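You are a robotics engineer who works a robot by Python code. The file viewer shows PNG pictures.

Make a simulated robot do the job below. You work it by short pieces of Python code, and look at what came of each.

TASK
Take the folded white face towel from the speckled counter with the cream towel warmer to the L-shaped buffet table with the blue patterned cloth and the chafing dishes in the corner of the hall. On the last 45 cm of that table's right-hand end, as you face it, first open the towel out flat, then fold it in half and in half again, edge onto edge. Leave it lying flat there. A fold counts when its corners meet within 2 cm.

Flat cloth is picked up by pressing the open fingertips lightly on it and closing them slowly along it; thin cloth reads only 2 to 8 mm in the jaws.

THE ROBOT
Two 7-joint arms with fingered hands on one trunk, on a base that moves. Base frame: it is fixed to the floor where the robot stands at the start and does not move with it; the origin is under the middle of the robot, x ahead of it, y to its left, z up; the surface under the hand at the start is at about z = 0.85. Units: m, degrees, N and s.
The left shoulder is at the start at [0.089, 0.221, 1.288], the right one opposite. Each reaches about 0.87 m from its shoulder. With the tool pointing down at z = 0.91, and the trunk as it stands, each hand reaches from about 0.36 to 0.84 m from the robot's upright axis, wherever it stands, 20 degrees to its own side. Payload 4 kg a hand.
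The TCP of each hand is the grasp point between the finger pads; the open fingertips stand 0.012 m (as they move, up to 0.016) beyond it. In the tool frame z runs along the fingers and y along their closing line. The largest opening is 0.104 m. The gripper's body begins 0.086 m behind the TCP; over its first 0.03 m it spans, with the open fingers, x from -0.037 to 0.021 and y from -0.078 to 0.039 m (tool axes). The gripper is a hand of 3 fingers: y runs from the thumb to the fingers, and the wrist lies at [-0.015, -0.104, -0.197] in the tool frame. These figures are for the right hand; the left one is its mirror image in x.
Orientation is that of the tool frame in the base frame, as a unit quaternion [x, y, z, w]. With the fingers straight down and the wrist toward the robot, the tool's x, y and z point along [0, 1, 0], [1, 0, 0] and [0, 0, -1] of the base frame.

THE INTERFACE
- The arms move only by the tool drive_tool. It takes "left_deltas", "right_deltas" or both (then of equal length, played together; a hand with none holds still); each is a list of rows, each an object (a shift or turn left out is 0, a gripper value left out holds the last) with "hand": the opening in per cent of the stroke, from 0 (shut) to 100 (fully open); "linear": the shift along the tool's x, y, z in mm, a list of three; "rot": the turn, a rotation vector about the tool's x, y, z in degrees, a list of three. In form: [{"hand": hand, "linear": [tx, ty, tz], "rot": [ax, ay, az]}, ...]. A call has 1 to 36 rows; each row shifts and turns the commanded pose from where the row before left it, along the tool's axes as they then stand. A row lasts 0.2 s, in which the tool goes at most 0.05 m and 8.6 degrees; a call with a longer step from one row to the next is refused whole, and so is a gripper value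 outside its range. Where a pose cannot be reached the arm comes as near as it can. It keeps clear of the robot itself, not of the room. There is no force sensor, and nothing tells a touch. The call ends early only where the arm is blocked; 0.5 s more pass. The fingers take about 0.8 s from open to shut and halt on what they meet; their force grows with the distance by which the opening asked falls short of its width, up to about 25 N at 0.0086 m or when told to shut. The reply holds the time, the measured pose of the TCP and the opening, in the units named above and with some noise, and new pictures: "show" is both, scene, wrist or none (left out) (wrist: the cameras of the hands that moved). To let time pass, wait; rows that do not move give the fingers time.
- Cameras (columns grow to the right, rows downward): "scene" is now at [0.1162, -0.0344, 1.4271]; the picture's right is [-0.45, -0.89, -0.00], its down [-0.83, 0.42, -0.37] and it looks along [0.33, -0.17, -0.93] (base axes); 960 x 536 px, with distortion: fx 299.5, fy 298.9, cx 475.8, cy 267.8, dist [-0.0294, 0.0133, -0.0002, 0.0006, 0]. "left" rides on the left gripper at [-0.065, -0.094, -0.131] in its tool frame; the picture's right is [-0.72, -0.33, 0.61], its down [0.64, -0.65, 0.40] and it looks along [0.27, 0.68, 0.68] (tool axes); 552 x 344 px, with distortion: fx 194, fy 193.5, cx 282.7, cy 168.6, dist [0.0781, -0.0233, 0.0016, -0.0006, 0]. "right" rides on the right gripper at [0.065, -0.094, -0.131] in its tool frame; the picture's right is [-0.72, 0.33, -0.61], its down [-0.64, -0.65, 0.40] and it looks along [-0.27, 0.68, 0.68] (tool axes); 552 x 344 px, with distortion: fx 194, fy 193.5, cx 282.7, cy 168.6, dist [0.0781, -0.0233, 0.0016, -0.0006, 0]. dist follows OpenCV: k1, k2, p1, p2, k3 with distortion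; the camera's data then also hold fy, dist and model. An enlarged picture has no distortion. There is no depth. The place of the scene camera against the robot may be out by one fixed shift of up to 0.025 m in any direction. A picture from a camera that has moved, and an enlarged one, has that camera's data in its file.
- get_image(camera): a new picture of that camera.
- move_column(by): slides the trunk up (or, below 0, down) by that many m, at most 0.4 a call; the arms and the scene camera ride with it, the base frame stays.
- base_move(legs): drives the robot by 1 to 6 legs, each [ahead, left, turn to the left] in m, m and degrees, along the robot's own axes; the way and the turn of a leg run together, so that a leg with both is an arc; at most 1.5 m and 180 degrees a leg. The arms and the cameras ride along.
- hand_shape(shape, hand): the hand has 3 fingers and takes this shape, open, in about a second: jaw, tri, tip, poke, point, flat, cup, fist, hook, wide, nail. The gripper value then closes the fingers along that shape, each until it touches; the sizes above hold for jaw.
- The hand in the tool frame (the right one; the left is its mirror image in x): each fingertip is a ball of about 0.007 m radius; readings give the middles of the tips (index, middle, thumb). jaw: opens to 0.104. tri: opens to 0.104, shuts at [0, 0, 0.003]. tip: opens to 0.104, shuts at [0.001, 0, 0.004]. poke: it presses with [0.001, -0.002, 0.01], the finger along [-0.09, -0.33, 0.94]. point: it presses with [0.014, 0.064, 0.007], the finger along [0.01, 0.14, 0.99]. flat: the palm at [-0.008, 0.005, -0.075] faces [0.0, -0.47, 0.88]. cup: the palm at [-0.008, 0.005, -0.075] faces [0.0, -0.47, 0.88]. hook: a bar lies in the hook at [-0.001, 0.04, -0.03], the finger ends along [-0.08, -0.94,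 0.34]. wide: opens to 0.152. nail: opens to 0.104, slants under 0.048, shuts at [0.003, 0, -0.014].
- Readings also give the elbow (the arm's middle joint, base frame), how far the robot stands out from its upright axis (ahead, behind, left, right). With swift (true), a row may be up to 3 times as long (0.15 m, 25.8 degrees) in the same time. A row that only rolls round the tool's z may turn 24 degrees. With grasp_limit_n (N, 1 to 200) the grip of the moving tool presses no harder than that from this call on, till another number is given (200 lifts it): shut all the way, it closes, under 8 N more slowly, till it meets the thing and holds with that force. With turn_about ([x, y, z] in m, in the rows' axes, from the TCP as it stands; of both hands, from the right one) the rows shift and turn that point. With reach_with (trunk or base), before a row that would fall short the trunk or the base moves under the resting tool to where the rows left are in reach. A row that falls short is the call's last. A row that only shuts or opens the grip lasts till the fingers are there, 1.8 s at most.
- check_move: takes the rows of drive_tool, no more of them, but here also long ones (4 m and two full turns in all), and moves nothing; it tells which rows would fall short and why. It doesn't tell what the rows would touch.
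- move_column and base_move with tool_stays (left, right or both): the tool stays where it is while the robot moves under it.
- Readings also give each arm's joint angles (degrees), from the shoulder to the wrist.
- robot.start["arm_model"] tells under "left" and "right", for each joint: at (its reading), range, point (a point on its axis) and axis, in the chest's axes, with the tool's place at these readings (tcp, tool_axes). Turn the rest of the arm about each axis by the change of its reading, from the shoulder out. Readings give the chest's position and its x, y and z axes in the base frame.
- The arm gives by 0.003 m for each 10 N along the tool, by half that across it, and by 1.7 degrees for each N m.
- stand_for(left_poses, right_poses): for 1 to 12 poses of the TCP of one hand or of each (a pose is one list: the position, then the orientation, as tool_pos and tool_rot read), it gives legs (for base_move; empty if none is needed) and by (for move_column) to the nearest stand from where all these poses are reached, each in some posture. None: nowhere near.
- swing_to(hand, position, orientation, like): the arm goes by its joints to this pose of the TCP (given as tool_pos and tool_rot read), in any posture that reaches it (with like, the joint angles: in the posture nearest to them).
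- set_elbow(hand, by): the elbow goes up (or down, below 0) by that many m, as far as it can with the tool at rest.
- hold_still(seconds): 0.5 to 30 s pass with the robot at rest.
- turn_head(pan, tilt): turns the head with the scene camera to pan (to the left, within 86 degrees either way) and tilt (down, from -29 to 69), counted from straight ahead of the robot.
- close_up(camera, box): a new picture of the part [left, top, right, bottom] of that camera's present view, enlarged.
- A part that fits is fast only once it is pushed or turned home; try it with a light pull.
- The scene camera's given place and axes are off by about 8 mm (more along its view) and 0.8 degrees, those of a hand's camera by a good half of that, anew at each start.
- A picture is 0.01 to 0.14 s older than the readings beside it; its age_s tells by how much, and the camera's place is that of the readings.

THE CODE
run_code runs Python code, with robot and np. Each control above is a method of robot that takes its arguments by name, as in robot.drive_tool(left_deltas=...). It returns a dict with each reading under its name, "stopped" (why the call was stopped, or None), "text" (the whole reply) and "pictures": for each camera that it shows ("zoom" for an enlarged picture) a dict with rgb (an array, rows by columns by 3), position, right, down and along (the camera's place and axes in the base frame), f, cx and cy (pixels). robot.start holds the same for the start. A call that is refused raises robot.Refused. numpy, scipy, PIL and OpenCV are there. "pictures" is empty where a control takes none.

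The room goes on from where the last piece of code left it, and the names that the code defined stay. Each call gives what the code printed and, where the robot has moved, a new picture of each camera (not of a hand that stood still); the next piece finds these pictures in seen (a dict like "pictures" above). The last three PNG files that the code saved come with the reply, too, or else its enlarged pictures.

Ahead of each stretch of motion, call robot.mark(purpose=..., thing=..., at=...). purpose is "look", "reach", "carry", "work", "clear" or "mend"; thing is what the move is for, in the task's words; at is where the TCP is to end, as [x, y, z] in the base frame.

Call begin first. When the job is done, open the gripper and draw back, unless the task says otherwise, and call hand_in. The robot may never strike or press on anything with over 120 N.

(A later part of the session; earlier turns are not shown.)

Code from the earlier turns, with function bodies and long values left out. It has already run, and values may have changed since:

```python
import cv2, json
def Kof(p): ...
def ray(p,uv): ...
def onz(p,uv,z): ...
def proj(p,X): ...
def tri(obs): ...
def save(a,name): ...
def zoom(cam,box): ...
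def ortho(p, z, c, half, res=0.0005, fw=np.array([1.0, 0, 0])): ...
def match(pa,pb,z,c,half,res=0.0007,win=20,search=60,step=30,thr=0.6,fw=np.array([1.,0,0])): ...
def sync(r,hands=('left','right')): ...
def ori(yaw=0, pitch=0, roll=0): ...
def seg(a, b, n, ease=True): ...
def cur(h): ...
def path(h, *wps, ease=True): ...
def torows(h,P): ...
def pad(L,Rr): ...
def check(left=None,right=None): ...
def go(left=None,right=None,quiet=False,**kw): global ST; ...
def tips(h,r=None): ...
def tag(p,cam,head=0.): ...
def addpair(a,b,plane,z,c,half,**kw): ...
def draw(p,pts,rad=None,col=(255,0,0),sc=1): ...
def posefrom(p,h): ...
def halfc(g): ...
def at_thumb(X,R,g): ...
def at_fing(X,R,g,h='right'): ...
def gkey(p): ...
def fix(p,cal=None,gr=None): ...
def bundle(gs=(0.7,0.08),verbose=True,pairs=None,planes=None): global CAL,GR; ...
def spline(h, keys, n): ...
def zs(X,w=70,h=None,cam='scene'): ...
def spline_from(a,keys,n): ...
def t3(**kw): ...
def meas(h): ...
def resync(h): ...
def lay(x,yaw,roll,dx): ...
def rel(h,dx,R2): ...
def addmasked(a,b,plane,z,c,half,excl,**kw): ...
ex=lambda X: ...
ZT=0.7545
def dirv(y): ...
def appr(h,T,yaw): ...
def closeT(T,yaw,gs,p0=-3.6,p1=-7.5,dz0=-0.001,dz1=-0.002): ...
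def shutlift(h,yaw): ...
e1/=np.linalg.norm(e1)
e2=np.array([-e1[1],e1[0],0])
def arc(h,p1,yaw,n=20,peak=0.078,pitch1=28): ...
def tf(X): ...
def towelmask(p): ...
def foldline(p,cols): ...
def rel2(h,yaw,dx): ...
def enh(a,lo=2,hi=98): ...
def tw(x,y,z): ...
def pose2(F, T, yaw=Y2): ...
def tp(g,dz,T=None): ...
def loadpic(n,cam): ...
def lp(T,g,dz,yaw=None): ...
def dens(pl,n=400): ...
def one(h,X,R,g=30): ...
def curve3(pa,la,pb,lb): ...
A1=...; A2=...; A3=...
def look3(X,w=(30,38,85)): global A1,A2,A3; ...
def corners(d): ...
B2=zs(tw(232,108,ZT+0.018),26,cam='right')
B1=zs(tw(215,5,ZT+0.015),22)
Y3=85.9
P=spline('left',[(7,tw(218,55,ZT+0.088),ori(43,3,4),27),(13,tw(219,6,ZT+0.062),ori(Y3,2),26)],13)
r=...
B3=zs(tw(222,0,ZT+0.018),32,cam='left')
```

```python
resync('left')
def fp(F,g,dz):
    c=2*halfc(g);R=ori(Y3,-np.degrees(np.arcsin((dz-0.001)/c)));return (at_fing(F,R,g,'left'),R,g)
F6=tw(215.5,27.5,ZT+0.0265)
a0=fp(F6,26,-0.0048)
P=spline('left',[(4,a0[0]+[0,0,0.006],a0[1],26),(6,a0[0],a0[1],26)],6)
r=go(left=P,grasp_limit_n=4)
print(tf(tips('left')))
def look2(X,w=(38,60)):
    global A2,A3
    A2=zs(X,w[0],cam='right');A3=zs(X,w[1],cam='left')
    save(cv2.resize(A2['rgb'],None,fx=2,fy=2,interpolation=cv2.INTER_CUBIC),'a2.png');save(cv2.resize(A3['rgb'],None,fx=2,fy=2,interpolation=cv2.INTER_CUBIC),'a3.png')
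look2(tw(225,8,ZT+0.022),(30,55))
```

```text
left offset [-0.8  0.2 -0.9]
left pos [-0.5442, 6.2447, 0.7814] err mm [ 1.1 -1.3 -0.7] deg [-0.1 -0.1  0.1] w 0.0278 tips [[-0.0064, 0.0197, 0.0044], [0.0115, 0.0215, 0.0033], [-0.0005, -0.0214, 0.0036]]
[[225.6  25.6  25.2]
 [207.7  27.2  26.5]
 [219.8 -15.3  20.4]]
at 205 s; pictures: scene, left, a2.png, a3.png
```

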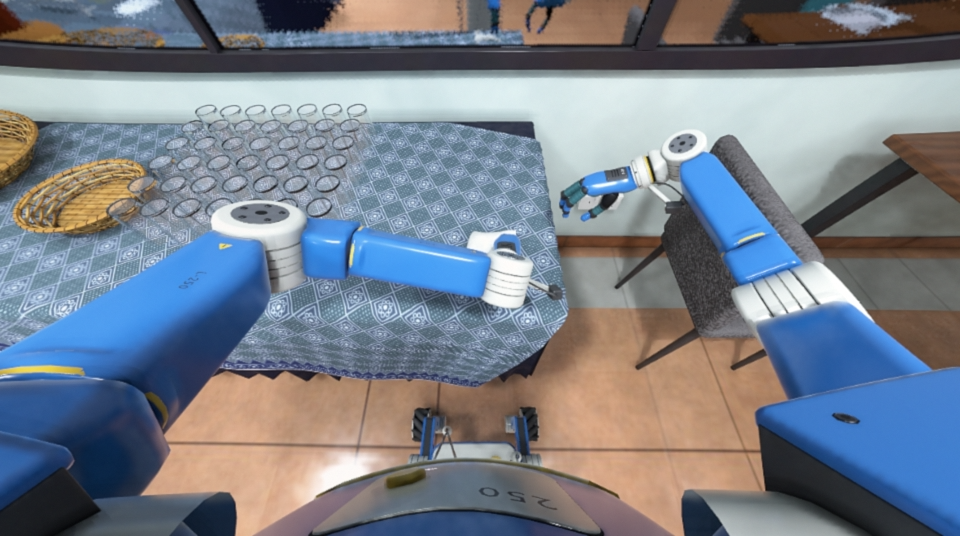

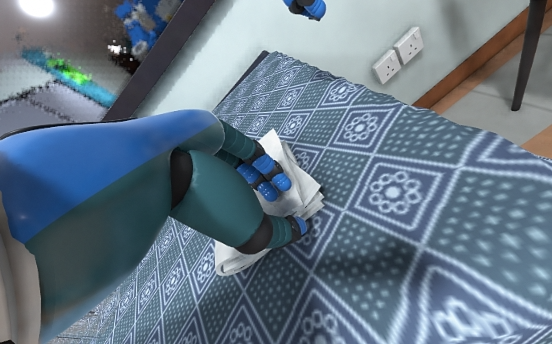

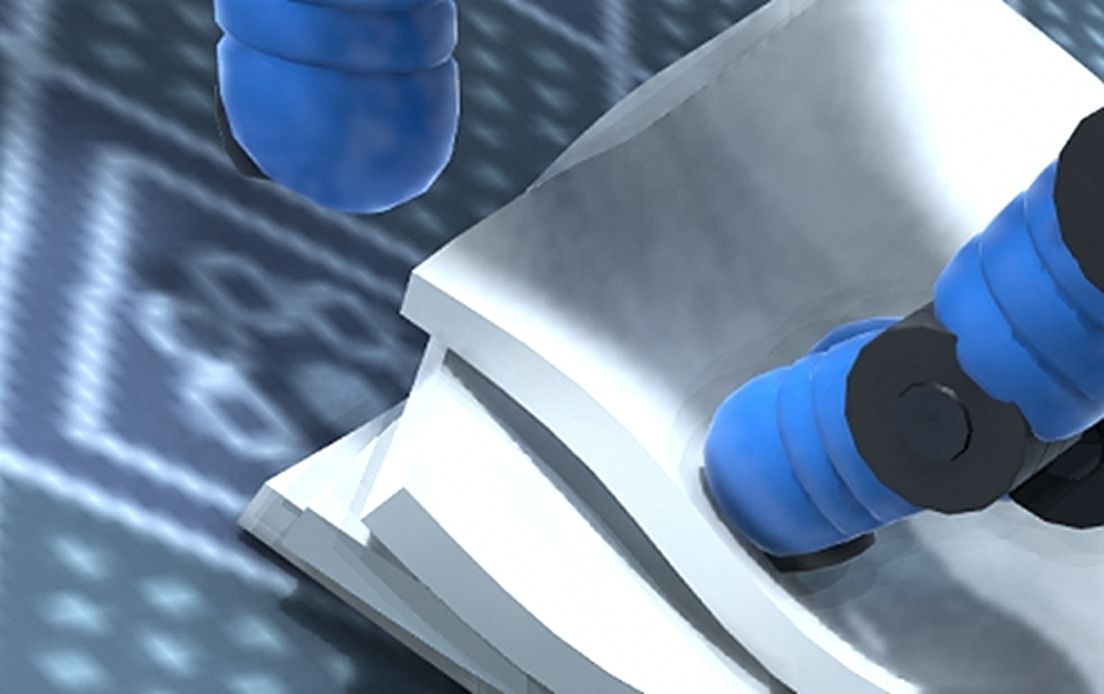

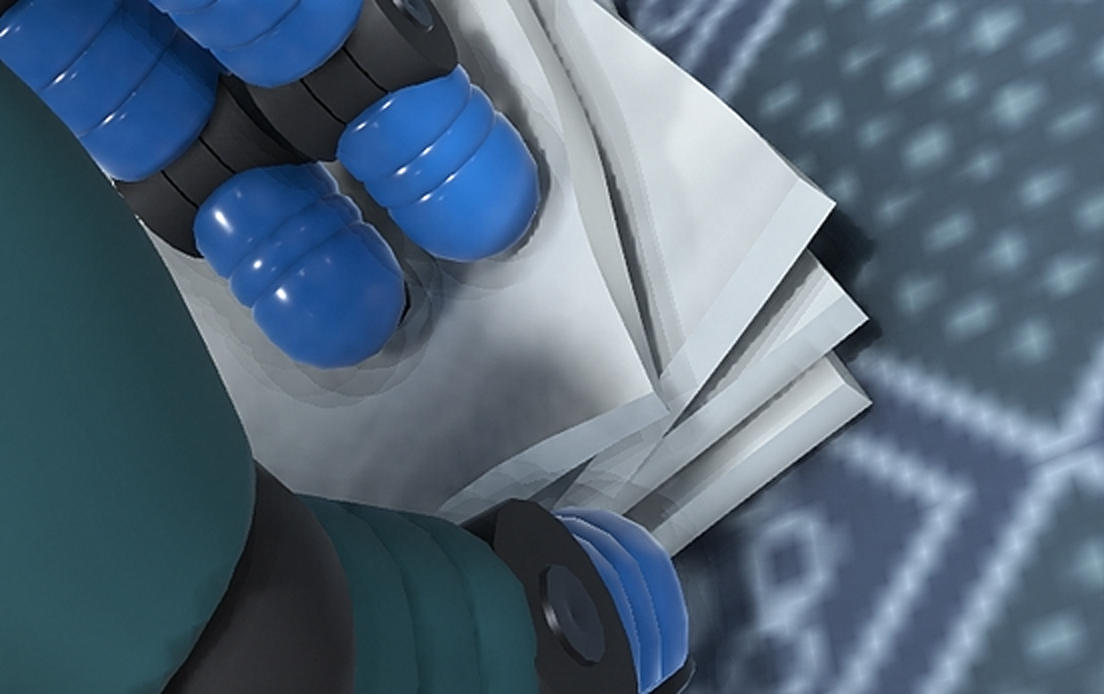

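```python
C=corners(dict(L4=dict(A2=[413/2,270/2],A3=[654/2,393/2]),L3=dict(A2=[406/2,487/2],A3=[802/2,176/2]),L2=dict(A2=[309/2,509/2],A3=[845/2,295/2]),L1=dict(A2=[266/2,484/2],A3=[843/2,380/2])))
print(tf(t3(A2=[340/2,120/2],A3=[600/2,615/2])[0]))
save(np.hstack([draw(A2,tips('left'),0.007),draw(A3,tips('left'),0.007)]),'a.png')
```

```text
L4 [231.7  -2.1  23.1] [0.1 0.1]
L3 [250.    9.4  19.4] [0.1 0.1]
L2 [245.8   4.2  10.3] [0. 0.]
L1 [241.2   0.    6.7] [0.2 0.2]
  L4 L3 21.6 21.9;  L4 L2 15.5 20.1;  L4 L1 9.7 19.0;  L3 L2 6.6 11.3;  L3 L1 12.8 18.0;  L2 L1 6.2 7.2;
[[219.7 -14.8  22.1]]
at 205 s; pictures: a.png
```

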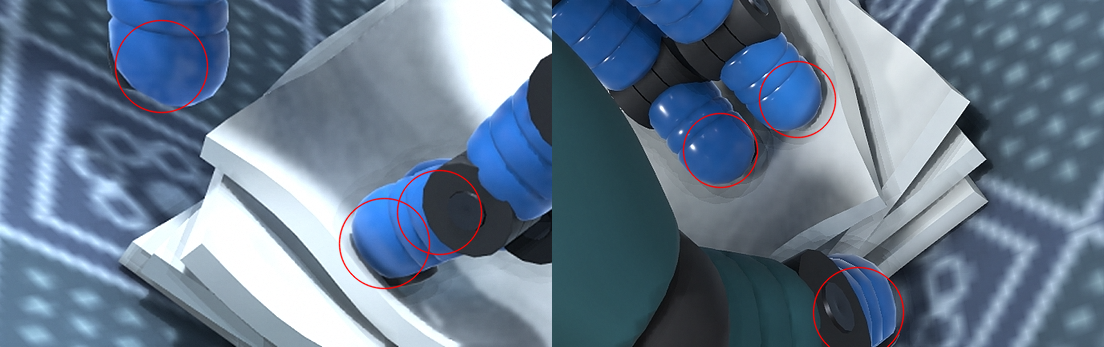

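```python
P=[fp(F6,22.5,-0.0045),fp(F6,19.3,-0.001),fp(F6,16.1,0.0035),fp(F6,12.8,0.0065)]
print([np.round(np.linalg.norm(w['rot']),1) for w in torows('left',P)])
r=go(left=P)
print(tf(tips('left')))
look2(tw(225,8,ZT+0.026),(30,55))
```

```text
[np.float64(0.3), np.float64(5.0), np.float64(7.8), np.float64(6.7)]
left pos [-0.545, 6.2533, 0.7883] err mm [-0.3 -0.9  0.7] deg [-0.2 -0.1  0.2] w 0.0224 tips [[-0.0056, 0.0151, 0.0022], [0.0109, 0.017, 0.0034], [0.0, -0.0139, 0.0022]]
[[223.4  28.4  28.7]
 [206.9  29.9  27.1]
 [217.8  -0.1  34.4]]
at 206 s; pictures: scene, left, a2.png, a3.png
```

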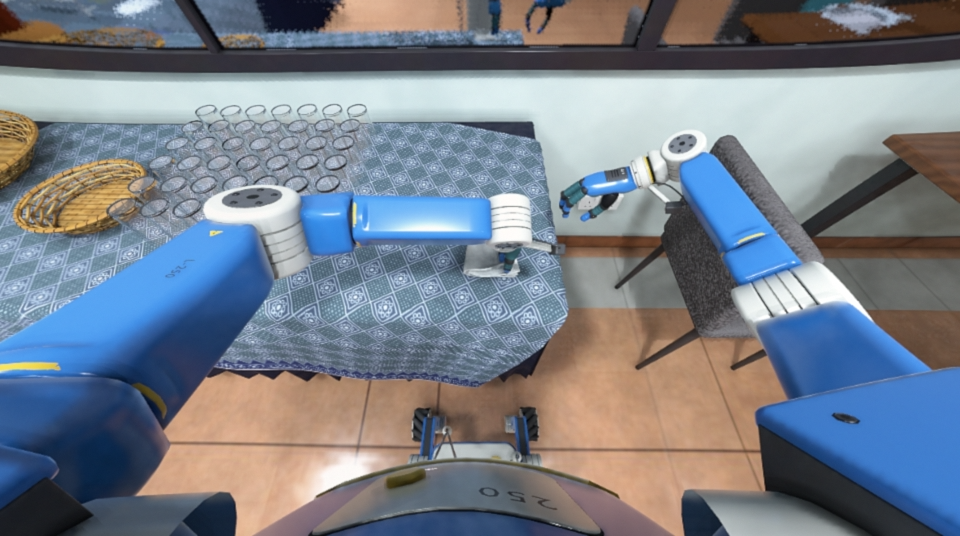

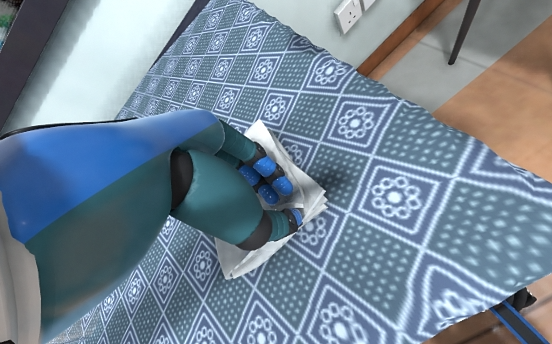

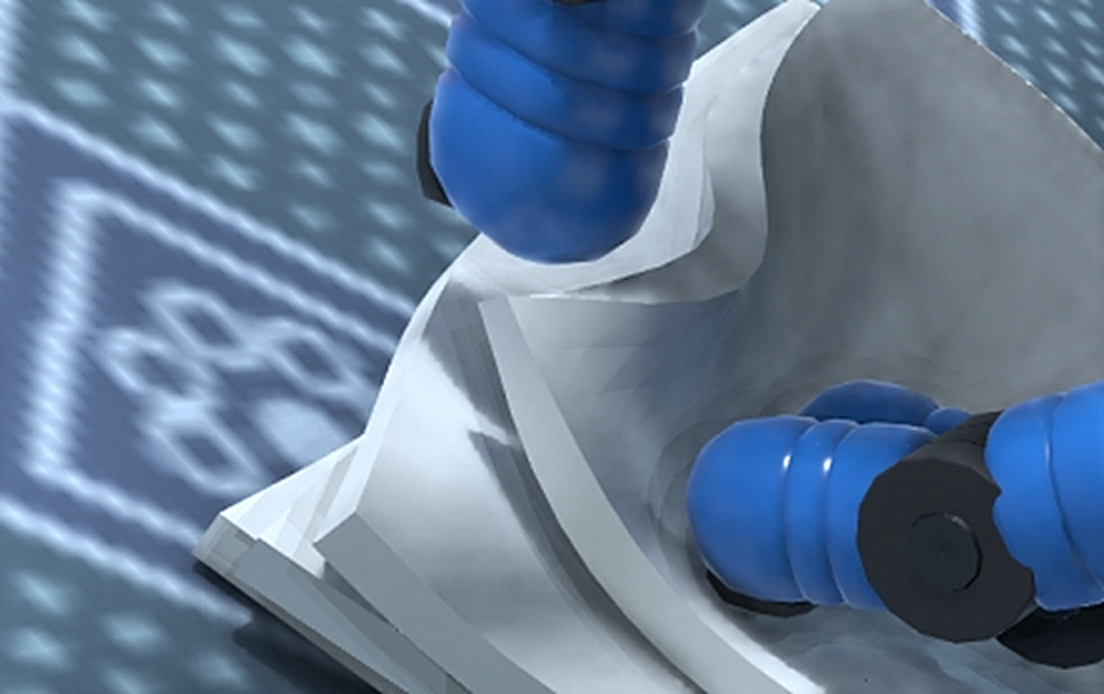

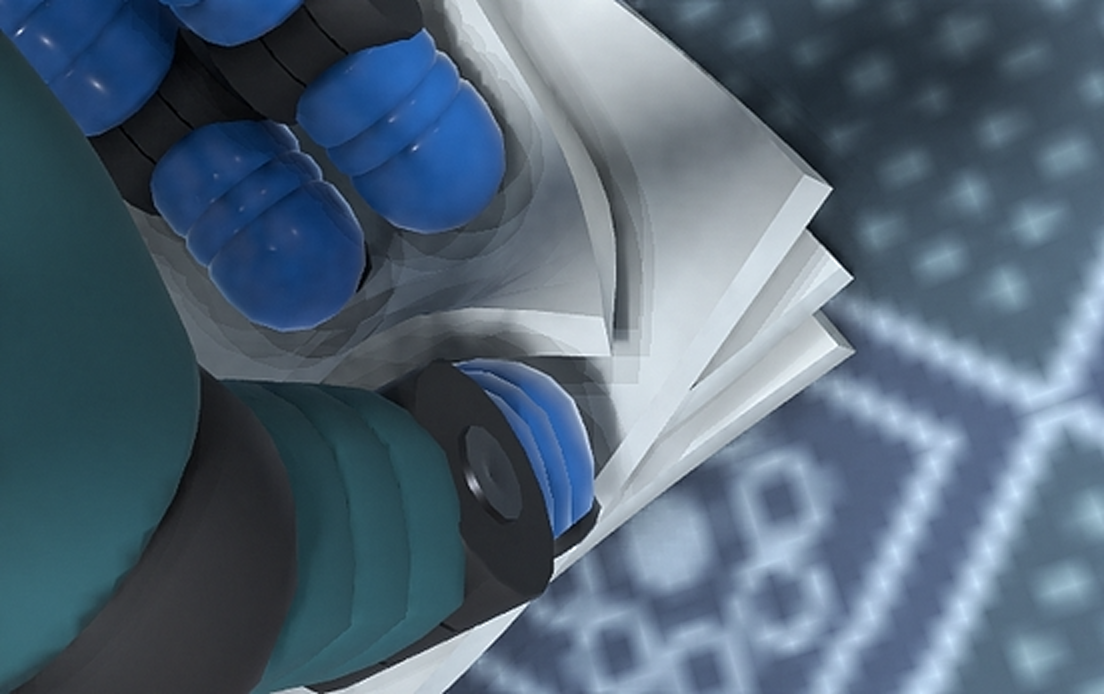

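```python
P=[fp(F6,9.7,0.0058),fp(F6,6.6,0.003),fp(F6,3.5,0.0005),fp(F6,3.5,-0.0005)]
P[-1]=(P[-1][0],P[-1][1],0);P.append(P[-1])
p,R,g=P[-1]
P+=[(p+[0,0,z],R,0) for z in (0.002,0.005,0.008)]
print([np.round(np.linalg.norm(w['rot']),1) for w in torows('left',P)])
r=go(left=P)
print(tf(tips('left')))
look2(tw(222,10,ZT+0.028),(36,70))
```

```text
[np.float64(0.2), np.float64(5.8), np.float64(6.8), np.float64(3.1), np.float64(0.0), np.float64(0.0), np.float64(0.0), np.float64(0.0)]
left pos [-0.5446, 6.2571, 0.7932] err mm [-0.1 -0.6  0.9] deg [0.2 0.3 0.2] w 0.0166 tips [[-0.0062, 0.0136, 0.0028], [0.0106, 0.0149, 0.002], [-0.001, -0.0126, 0.0018]]
[[224.1  31.6  37. ]
 [207.3  32.8  38. ]
 [219.    5.4  35.8]]
at 208 s; pictures: scene, left, a2.png, a3.png
```

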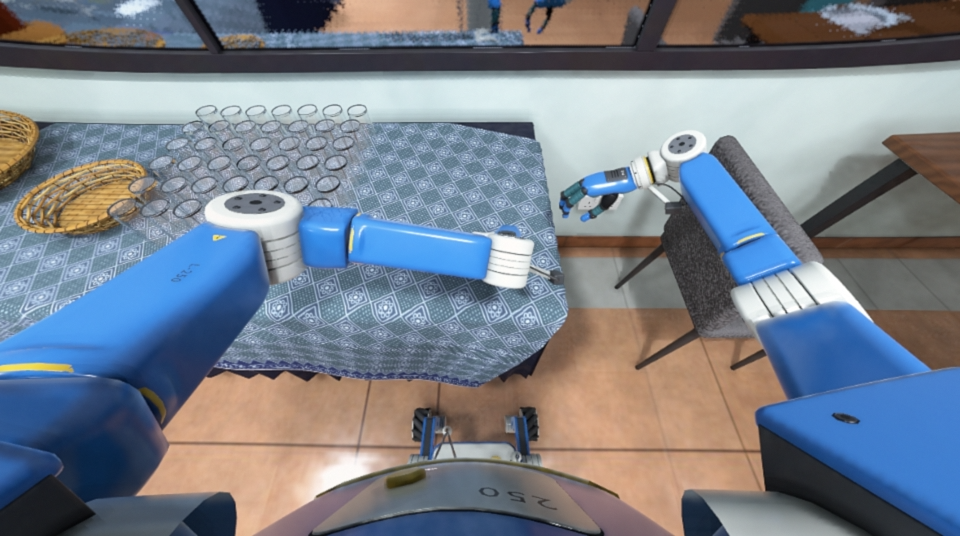

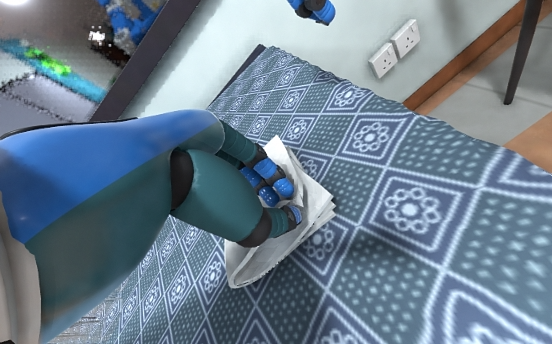

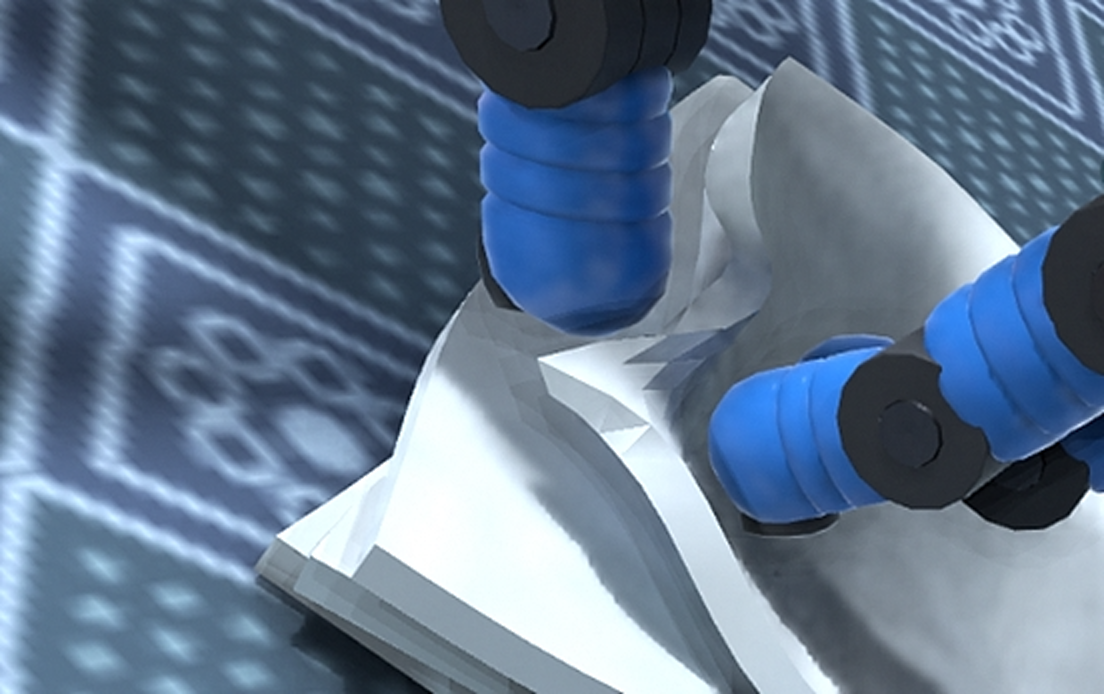

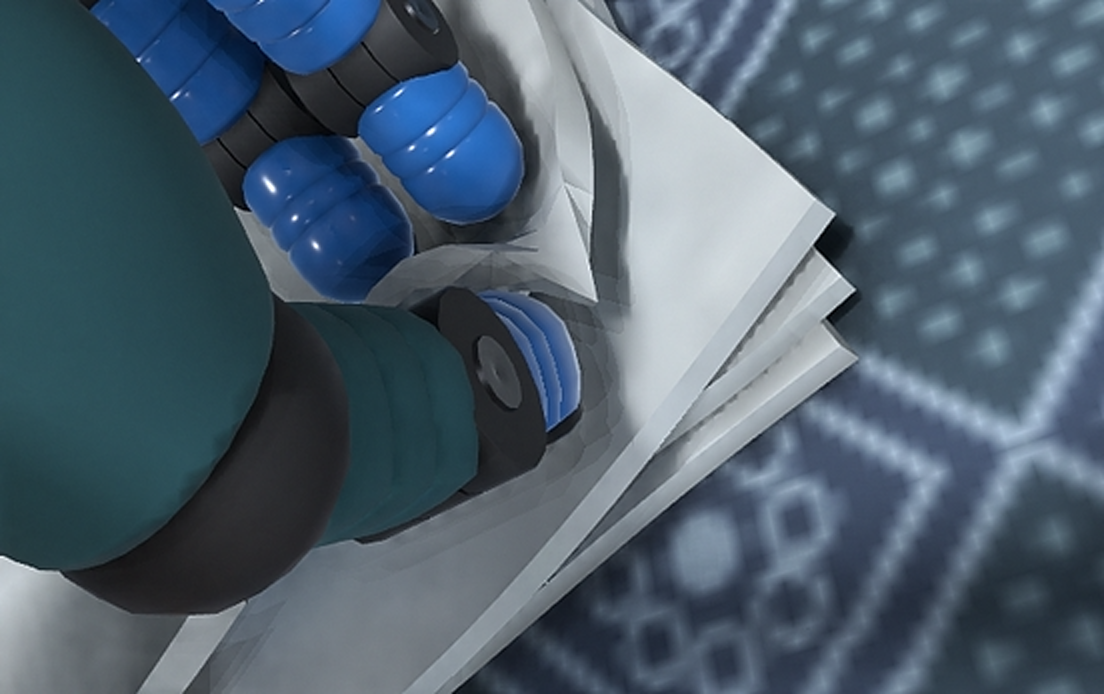

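```python
C=corners(dict(L4=dict(A2=[538/2,358/2],A3=[596/2,301/2]),L3=dict(A2=[375/2,545/2],A3=[817/2,197/2]),L2=dict(A2=[311/2,555/2],A3=[840/2,275/2]),L1=dict(A2=[277/2,538/2],A3=[845/2,347/2])))
robot.mark(purpose='work',thing='white face towel: top corner onto the other corners',at=tw(227,16,ZT+0.037).tolist())
p,R,g=cur('left')
P=spline('left',[(4,p+0.009*e1-0.002*e2+[0,0,-0.001],R,0)],4)
r=go(left=P)
print(tf(tips('left')))
look2(tw(215,10,ZT+0.026),(44,100))
```

```text
L4 [229.5  10.   30.8] [0.4 0.4]
L3 [252.   12.2  18.6] [0.4 0.4]
L2 [248.1   7.8  11.1] [0.5 0.5]
L1 [243.2   3.5   6.8] [0.2 0.2]
  L4 L3 22.6 25.7;  L4 L2 18.7 27.2;  L4 L1 15.2 28.4;  L3 L2 5.9 9.5;  L3 L1 12.3 17.0;  L2 L1 6.5 7.8;
left pos [-0.5364, 6.2532, 0.7911] err mm [-0.8 -1.8 -0.2] deg [0.2 0.3 0.2] w 0.0104 tips [[-0.0056, 0.01, 0.0033], [0.0102, 0.0118, 0.0028], [0.0, -0.0085, 0.0021]]
[[231.9  24.8  34.1]
 [216.1  26.4  34.8]
 [226.4   6.2  33.8]]
at 210 s; pictures: scene, left, a2.png, a3.png
```

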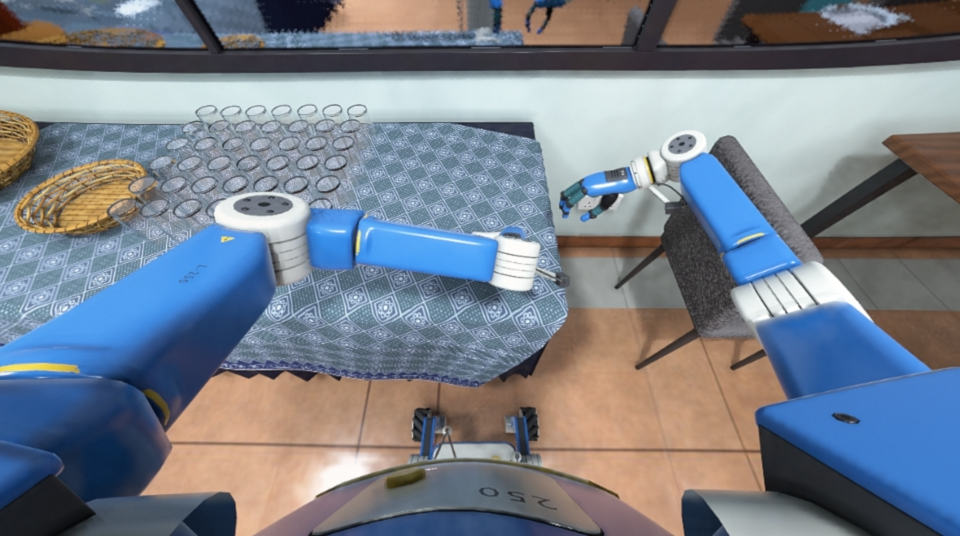

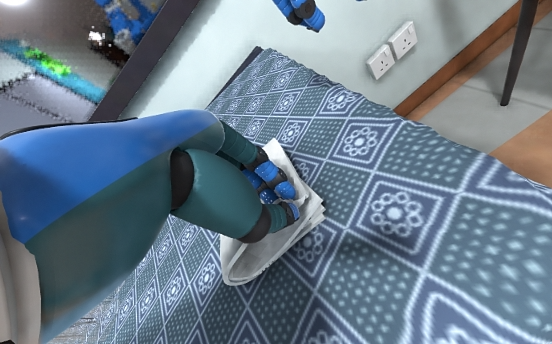

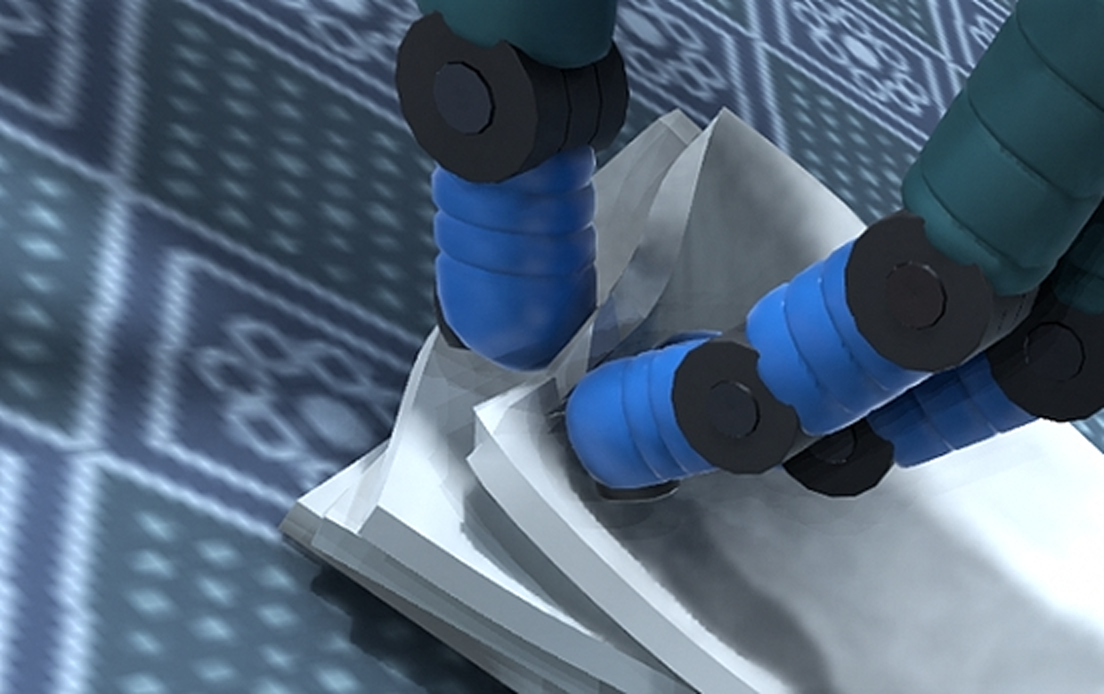

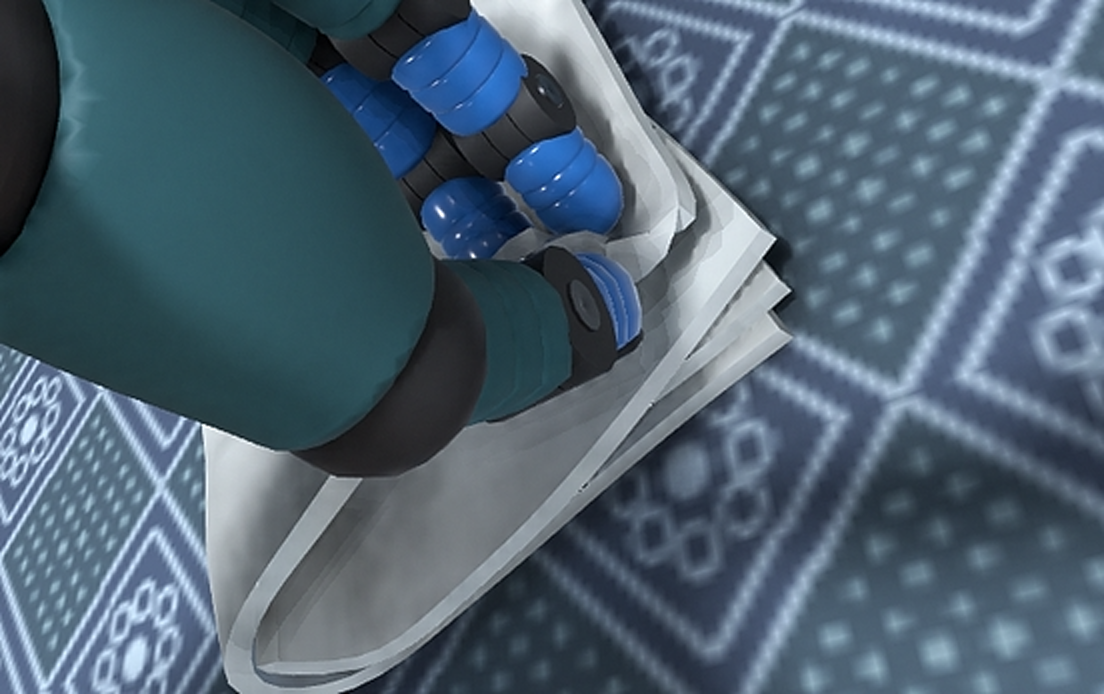

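```python
C=corners(dict(L4=dict(A2=[475/2,407/2],A3=[678/2,210/2]),L4b=dict(A2=[467/2,459/2],A3=[695/2,218/2]),L3=dict(A2=[378/2,505/2],A3=[764/2,228/2]),L2=dict(A2=[324/2,517/2],A3=[781/2,280/2]),L1=dict(A2=[298/2,499/2],A3=[782/2,328/2])))
B3=zs(tw(135,0,ZT+0.018),34,cam='left');B2=zs(tw(140,0,ZT+0.024),24,cam='right');B4=zs(tw(236,14,ZT+0.028),28,cam='left')
save(cv2.resize(B3['rgb'],None,fx=2,fy=2,interpolation=cv2.INTER_CUBIC),'b3.png');save(cv2.resize(B2['rgb'],None,fx=2,fy=2,interpolation=cv2.INTER_CUBIC),'b2.png');save(cv2.resize(B4['rgb'],None,fx=2,fy=2,interpolation=cv2.INTER_CUBIC),'b4.png')
```

```text
L4 [245.9  12.5  31.5] [0.1 0.1]
L4b [245.3  14.5  25.4] [0.4 0.4]
L3 [251.6  11.1  17.8] [0.5 0.5]
L2 [247.9   6.9  10.1] [0.3 0.3]
L1 [243.    2.6   6.5] [0.5 0.5]
  L4 L4b 2.1 6.4;  L4 L3 5.9 14.9;  L4 L2 5.9 22.2;  L4 L1 10.2 27.0;  L4b L3 7.1 10.5;  L4b L2 8.0 17.3;  L4b L1 12.1 22.5;  L3 L2 5.6 9.5;  L3 L1 12.0 16.5;  L2 L1 6.4 7.4;
at 210 s; pictures: b3.png, b2.png, b4.png
```

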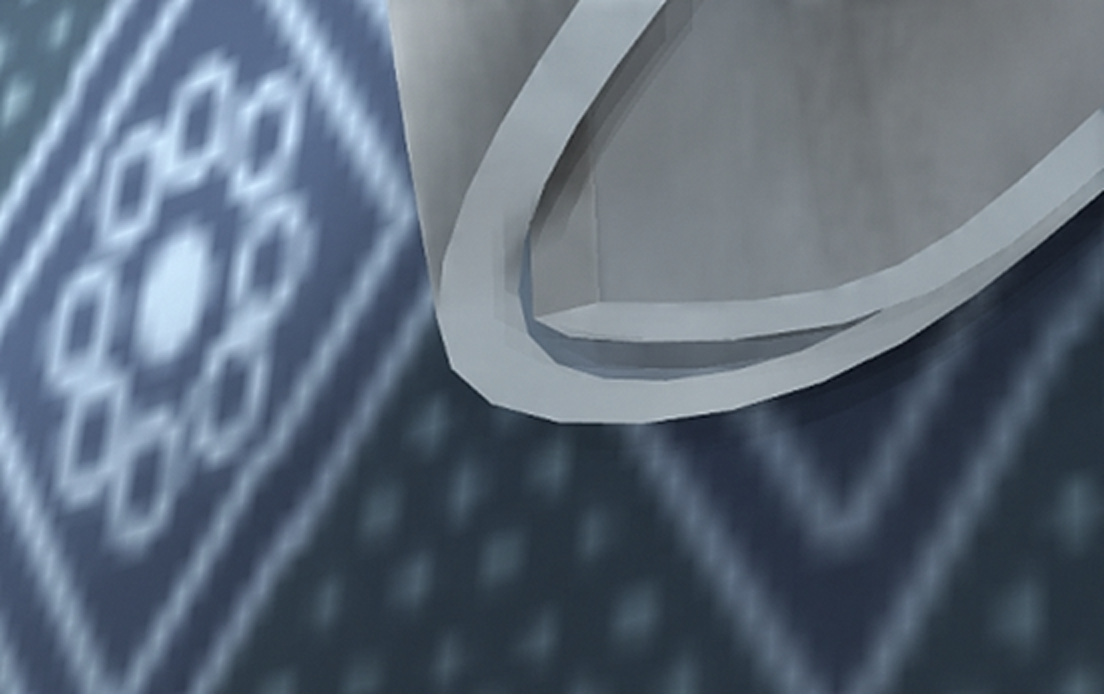

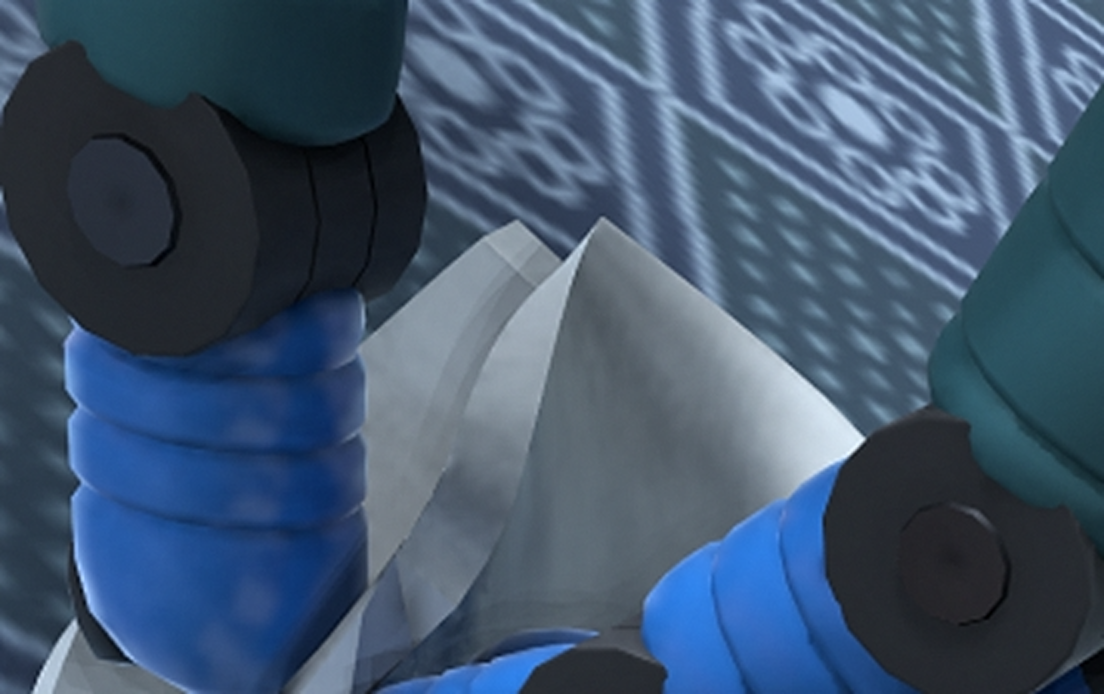

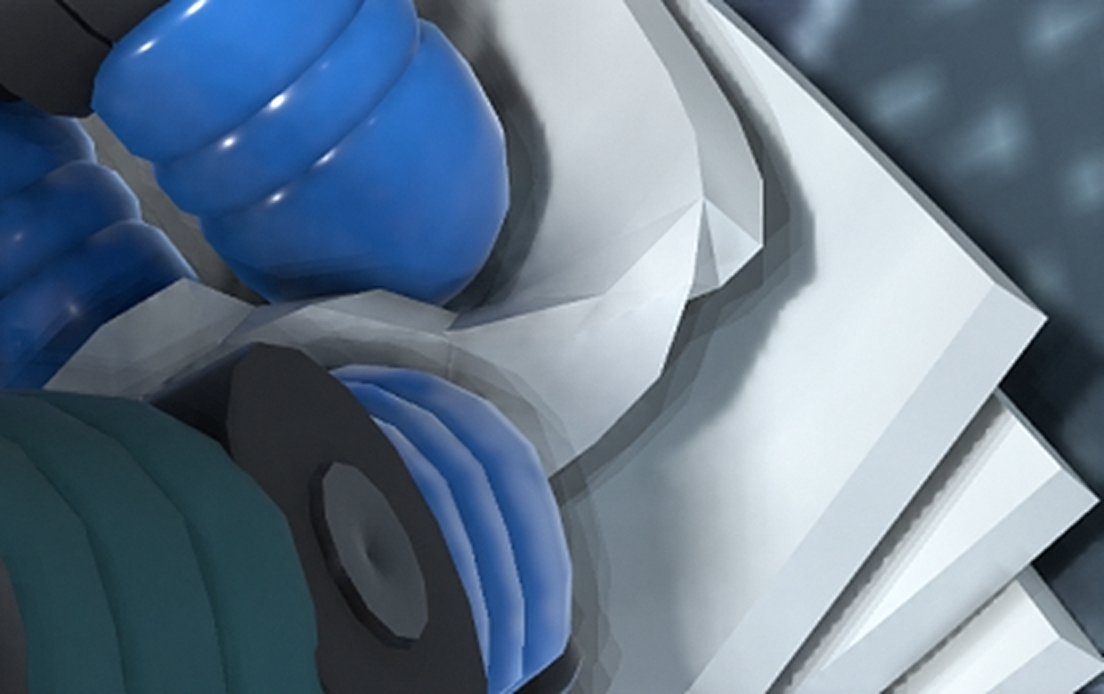

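```python
resync('left')
p,R,g=cur('left');print(tf(p))
F7=tw(224,30.5,ZT+0.0283)
R7=ori(Y3,6)
X7=F7-R7.apply([0.0025,0.0108,0.003])
P=spline('left',[(3,X7,R7,0)],3)
P+=[fp(F7+np.array([0,0,0.0]),gg,-0.0015) for gg in (10,16,22,28)]
print([tf(p+R.apply([0,-halfc(g),0.003]))[0].tolist() for p,R,g in P],[np.round(np.linalg.norm(w['rot']),1) for w in torows('left',P)])
r=go(left=P)
print(tf(tips('left')))
look2(tw(228,10,ZT+0.022),(38,70))
```

```text
left offset [-0.3 -1.3 -0.1]
[[226.8  15.1  36.7]]
[[226.7, 9.3, 30.8], [226.6, 10.8, 28.6], [226.5, 12.3, 26.4], [226.5, 5.7, 26.8], [226.5, -0.6, 26.8], [226.5, -6.8, 26.8], [226.5, -13.0, 26.8]] [np.float64(0.5), np.float64(0.5), np.float64(0.5), np.float64(0.3), np.float64(1.1), np.float64(0.7), np.float64(0.5)]
left pos [-0.5362, 6.2477, 0.7871] err mm [0.5 0.2 1.5] deg [-0.  -0.1  0.2] w 0.0289 tips [[-0.0057, 0.0204, 0.0038], [0.0108, 0.0215, 0.004], [0.0001, -0.0229, 0.0034]]
[[232.6  29.6  30. ]
 [216.1  30.7  29.8]
 [227.  -13.6  27.9]]
at 212 s; pictures: scene, left, a2.png, a3.png
```

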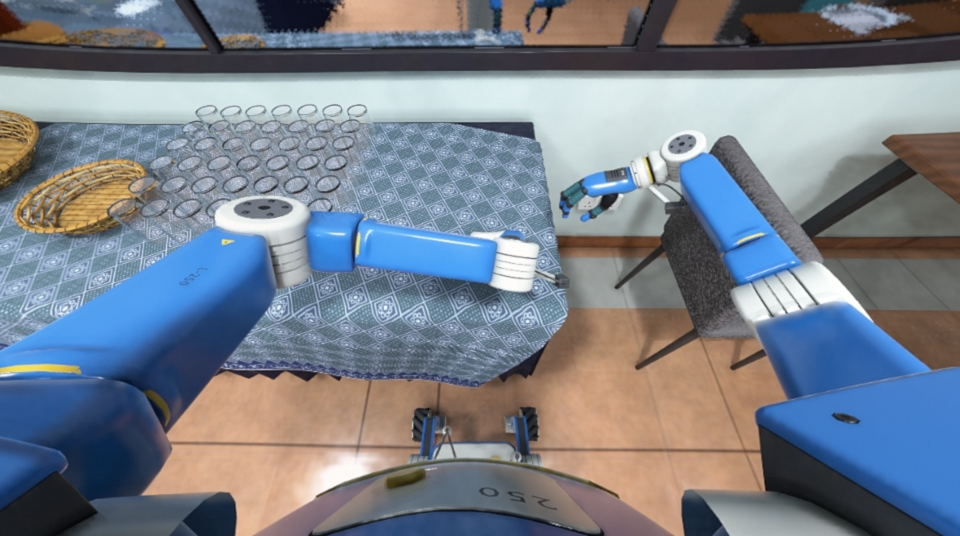

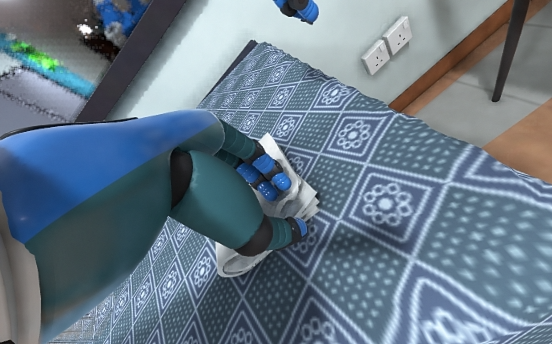

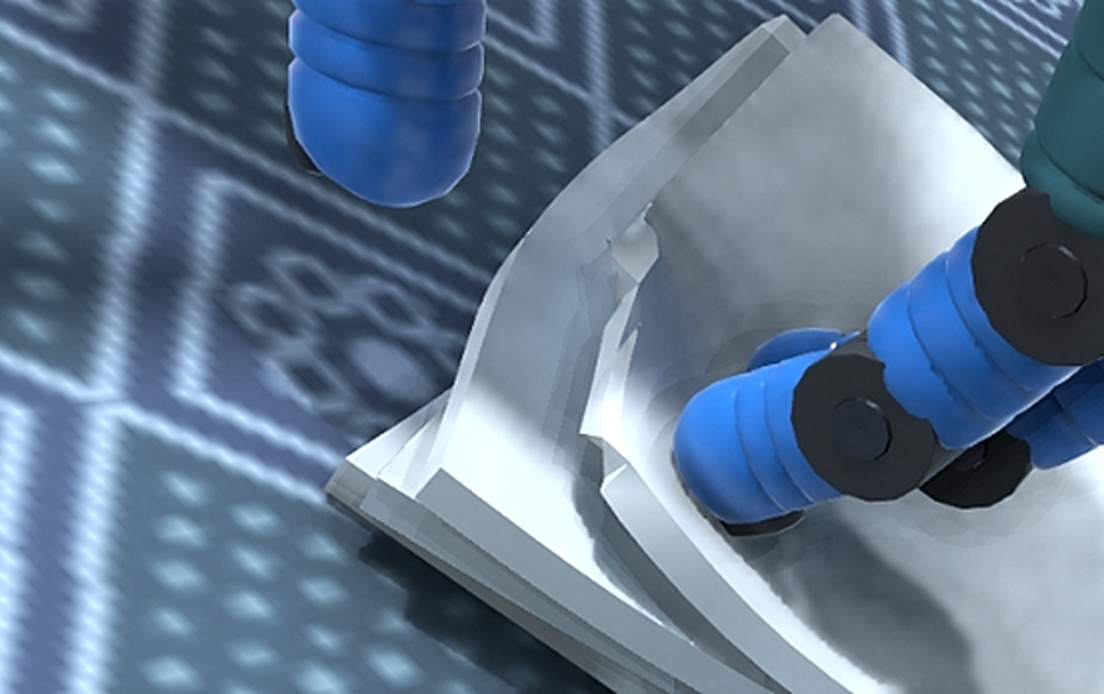

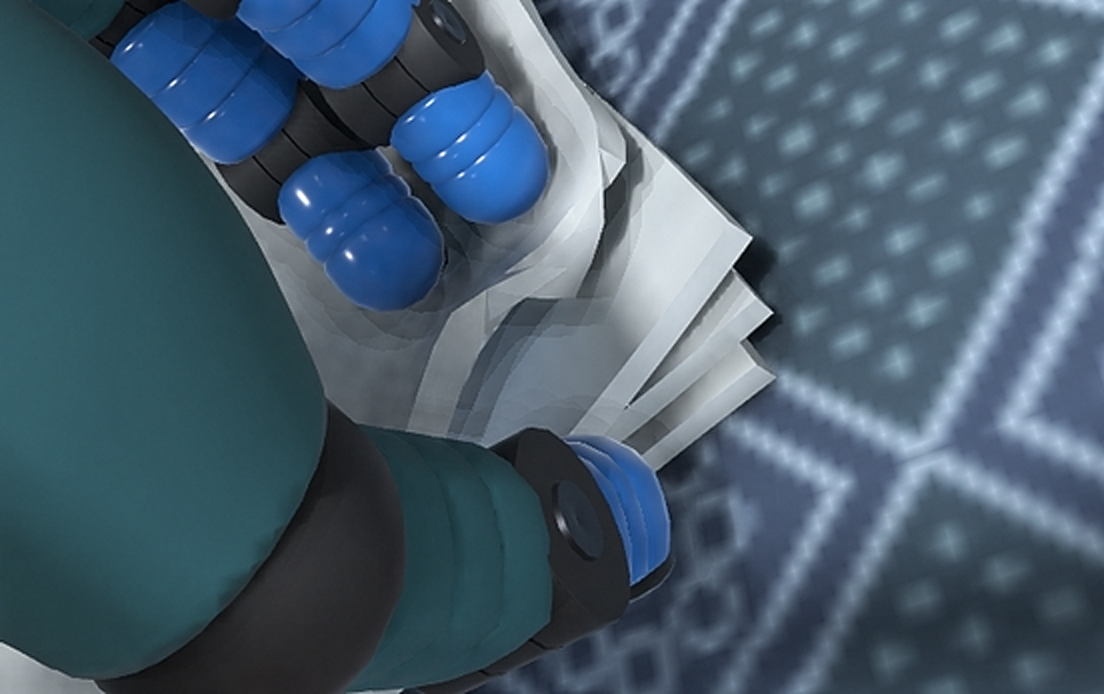

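```python
B3=zs(tw(230,18,ZT+0.026),30,cam='left');B2=zs(tw(230,18,ZT+0.026),18,cam='right')
save(cv2.resize(B3['rgb'],None,fx=2,fy=2,interpolation=cv2.INTER_CUBIC),'b3.png');save(cv2.resize(B2['rgb'],None,fx=2,fy=2,interpolation=cv2.INTER_CUBIC),'b2.png')
for nm,o in dict(k1=dict(A2=[628/2,463/2],A3=[600/2,148/2]),k2=dict(A2=[600/2,490/2],A3=[625/2,165/2]),k3=dict(A2=[582/2,432/2],A3=[604/2,222/2]),k4=dict(A2=[612/2,318/2],A3=[552/2,290/2]),k5=dict(A2=[650/2,205/2],A3=[487/2,293/2])).items():
    X,e=t3(**o);print(nm,tf(X),e)
```

```text
k1 [[245.7  23.6  27.9]] [0.2 0.2]
k2 [[245.9  23.   23.8]] [0.2 0.2]
k3 [[240.9  18.   24.5]] [0.1 0.1]
k4 [[233.4  12.1  30.5]] [1.4 1.4]
k5 [[231.3   8.6  41. ]] [1.6 1.6]
at 212 s; pictures: b3.png, b2.png
```

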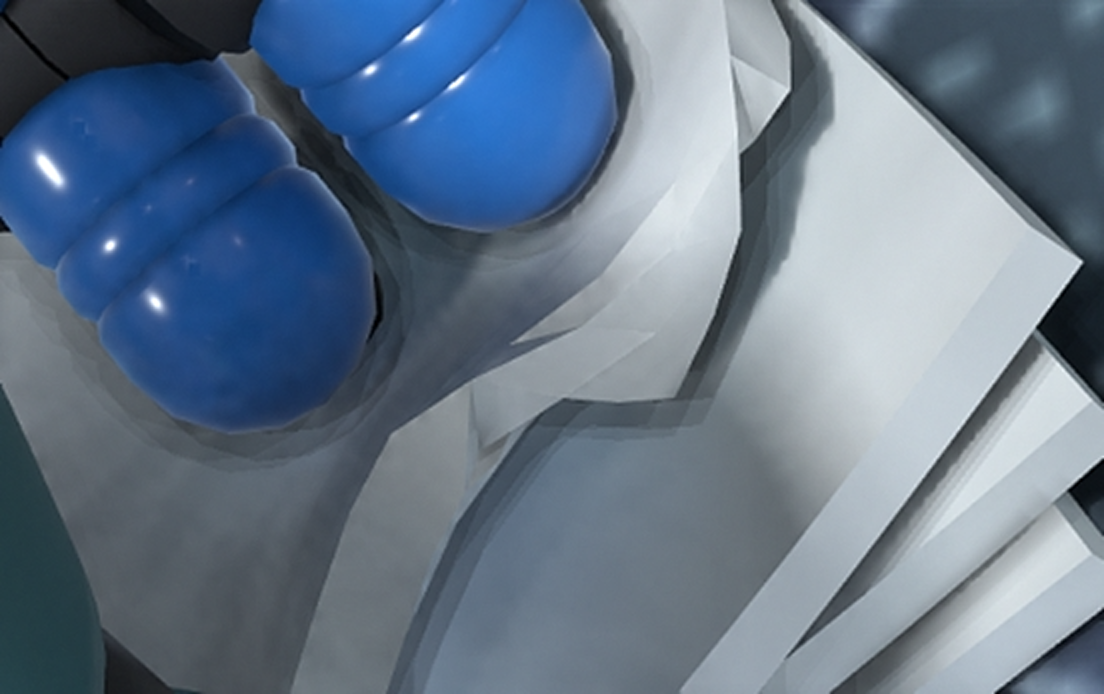

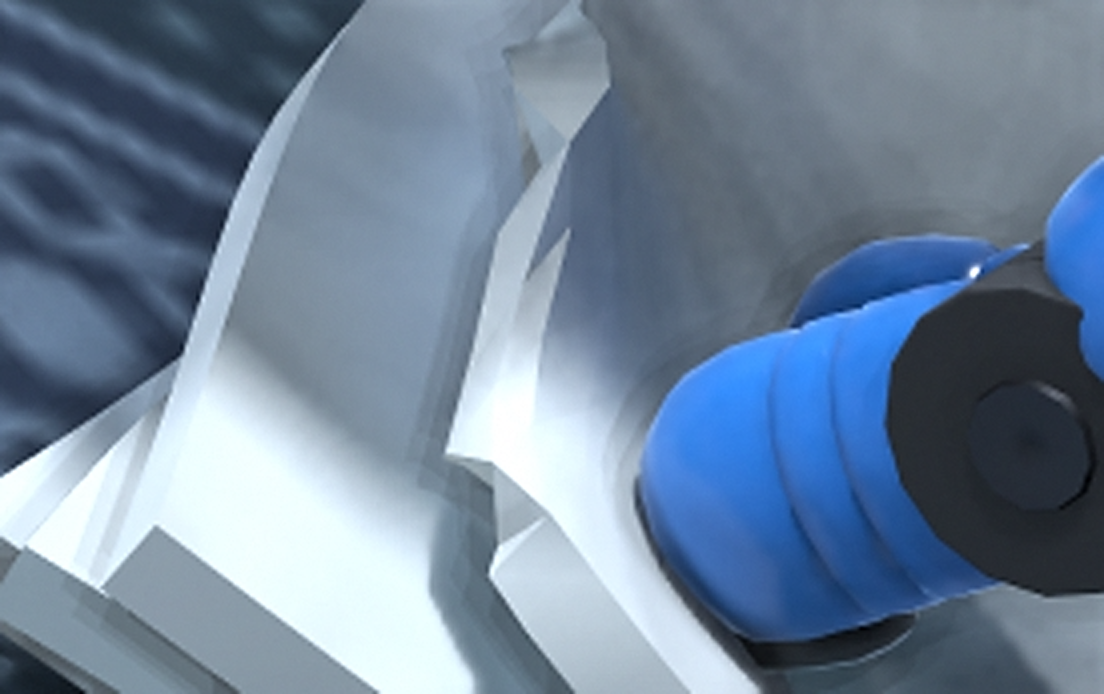

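```python
def epi(pa,uv,pb,zr=(14,40)):
    qa,qb=fix(pa),fix(pb)
    return [(z,tf(onz(qa,uv,ZT+z*1e-3))[0][:2].tolist(),(proj(qb,onz(qa,uv,ZT+z*1e-3)[0])[0]*2).round().tolist()) for z in np.arange(zr[0],zr[1],4)]
for uv in ([680,398],[740,235],[565,400],[480,455],[390,435],[470,380],[655,333],[730,55]):
    print(uv,epi(B3,np.array(uv)/2,B2))
im2=cv2.resize(B2['rgb'],None,fx=2,fy=2,interpolation=cv2.INTER_CUBIC);im3=cv2.resize(B3['rgb'],None,fx=2,fy=2,interpolation=cv2.INTER_CUBIC)
for uv,c in (([680,398],(255,0,0)),([740,235],(0,160,0)),([565,400],(0,0,255)),([480,455],(255,0,255)),([390,435],(255,128,0))):
    L=np.array([e[2] for e in epi(B3,np.array(uv)/2,B2)],int);cv2.polylines(im2,[L],False,c,1,cv2.LINE_AA)
    for l in L: cv2.circle(im2,tuple(l.tolist()),3,c,1)
    cv2.circle(im3,tuple(uv),5,c,2)
save(im2,'b2.png');save(im3,'b3.png')
```

```text
Traceback (most recent call last):
  File "code142", line 5, in <module>
    print(uv,epi(B3,np.array(uv)/2,B2))
             ~~~^^^^^^^^^^^^^^^^^^^^^^
  File "code142", line 3, in epi
    return [(z,tf(onz(qa,uv,ZT+z*1e-3))[0][:2].tolist(),(proj(qb,onz(qa,uv,ZT+z*1e-3)[0])[0]*2).round().tolist()) for z in np.arange(zr[0],zr[1],4)]
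                                                         ~~~~^^^^^^^^^^^^^^^^^^^^^^^^^^^^
  File "code2", line 18, in proj
    X=np.array(X,float).reshape(-1,3)-p['position']
      ~~~~~~~~~~~~~~~~~~~~~~~~~^^^^^^
ValueError: cannot reshape array of size 1 into shape (3)
at 212 s; pictures: none, as the robot has not moved
```

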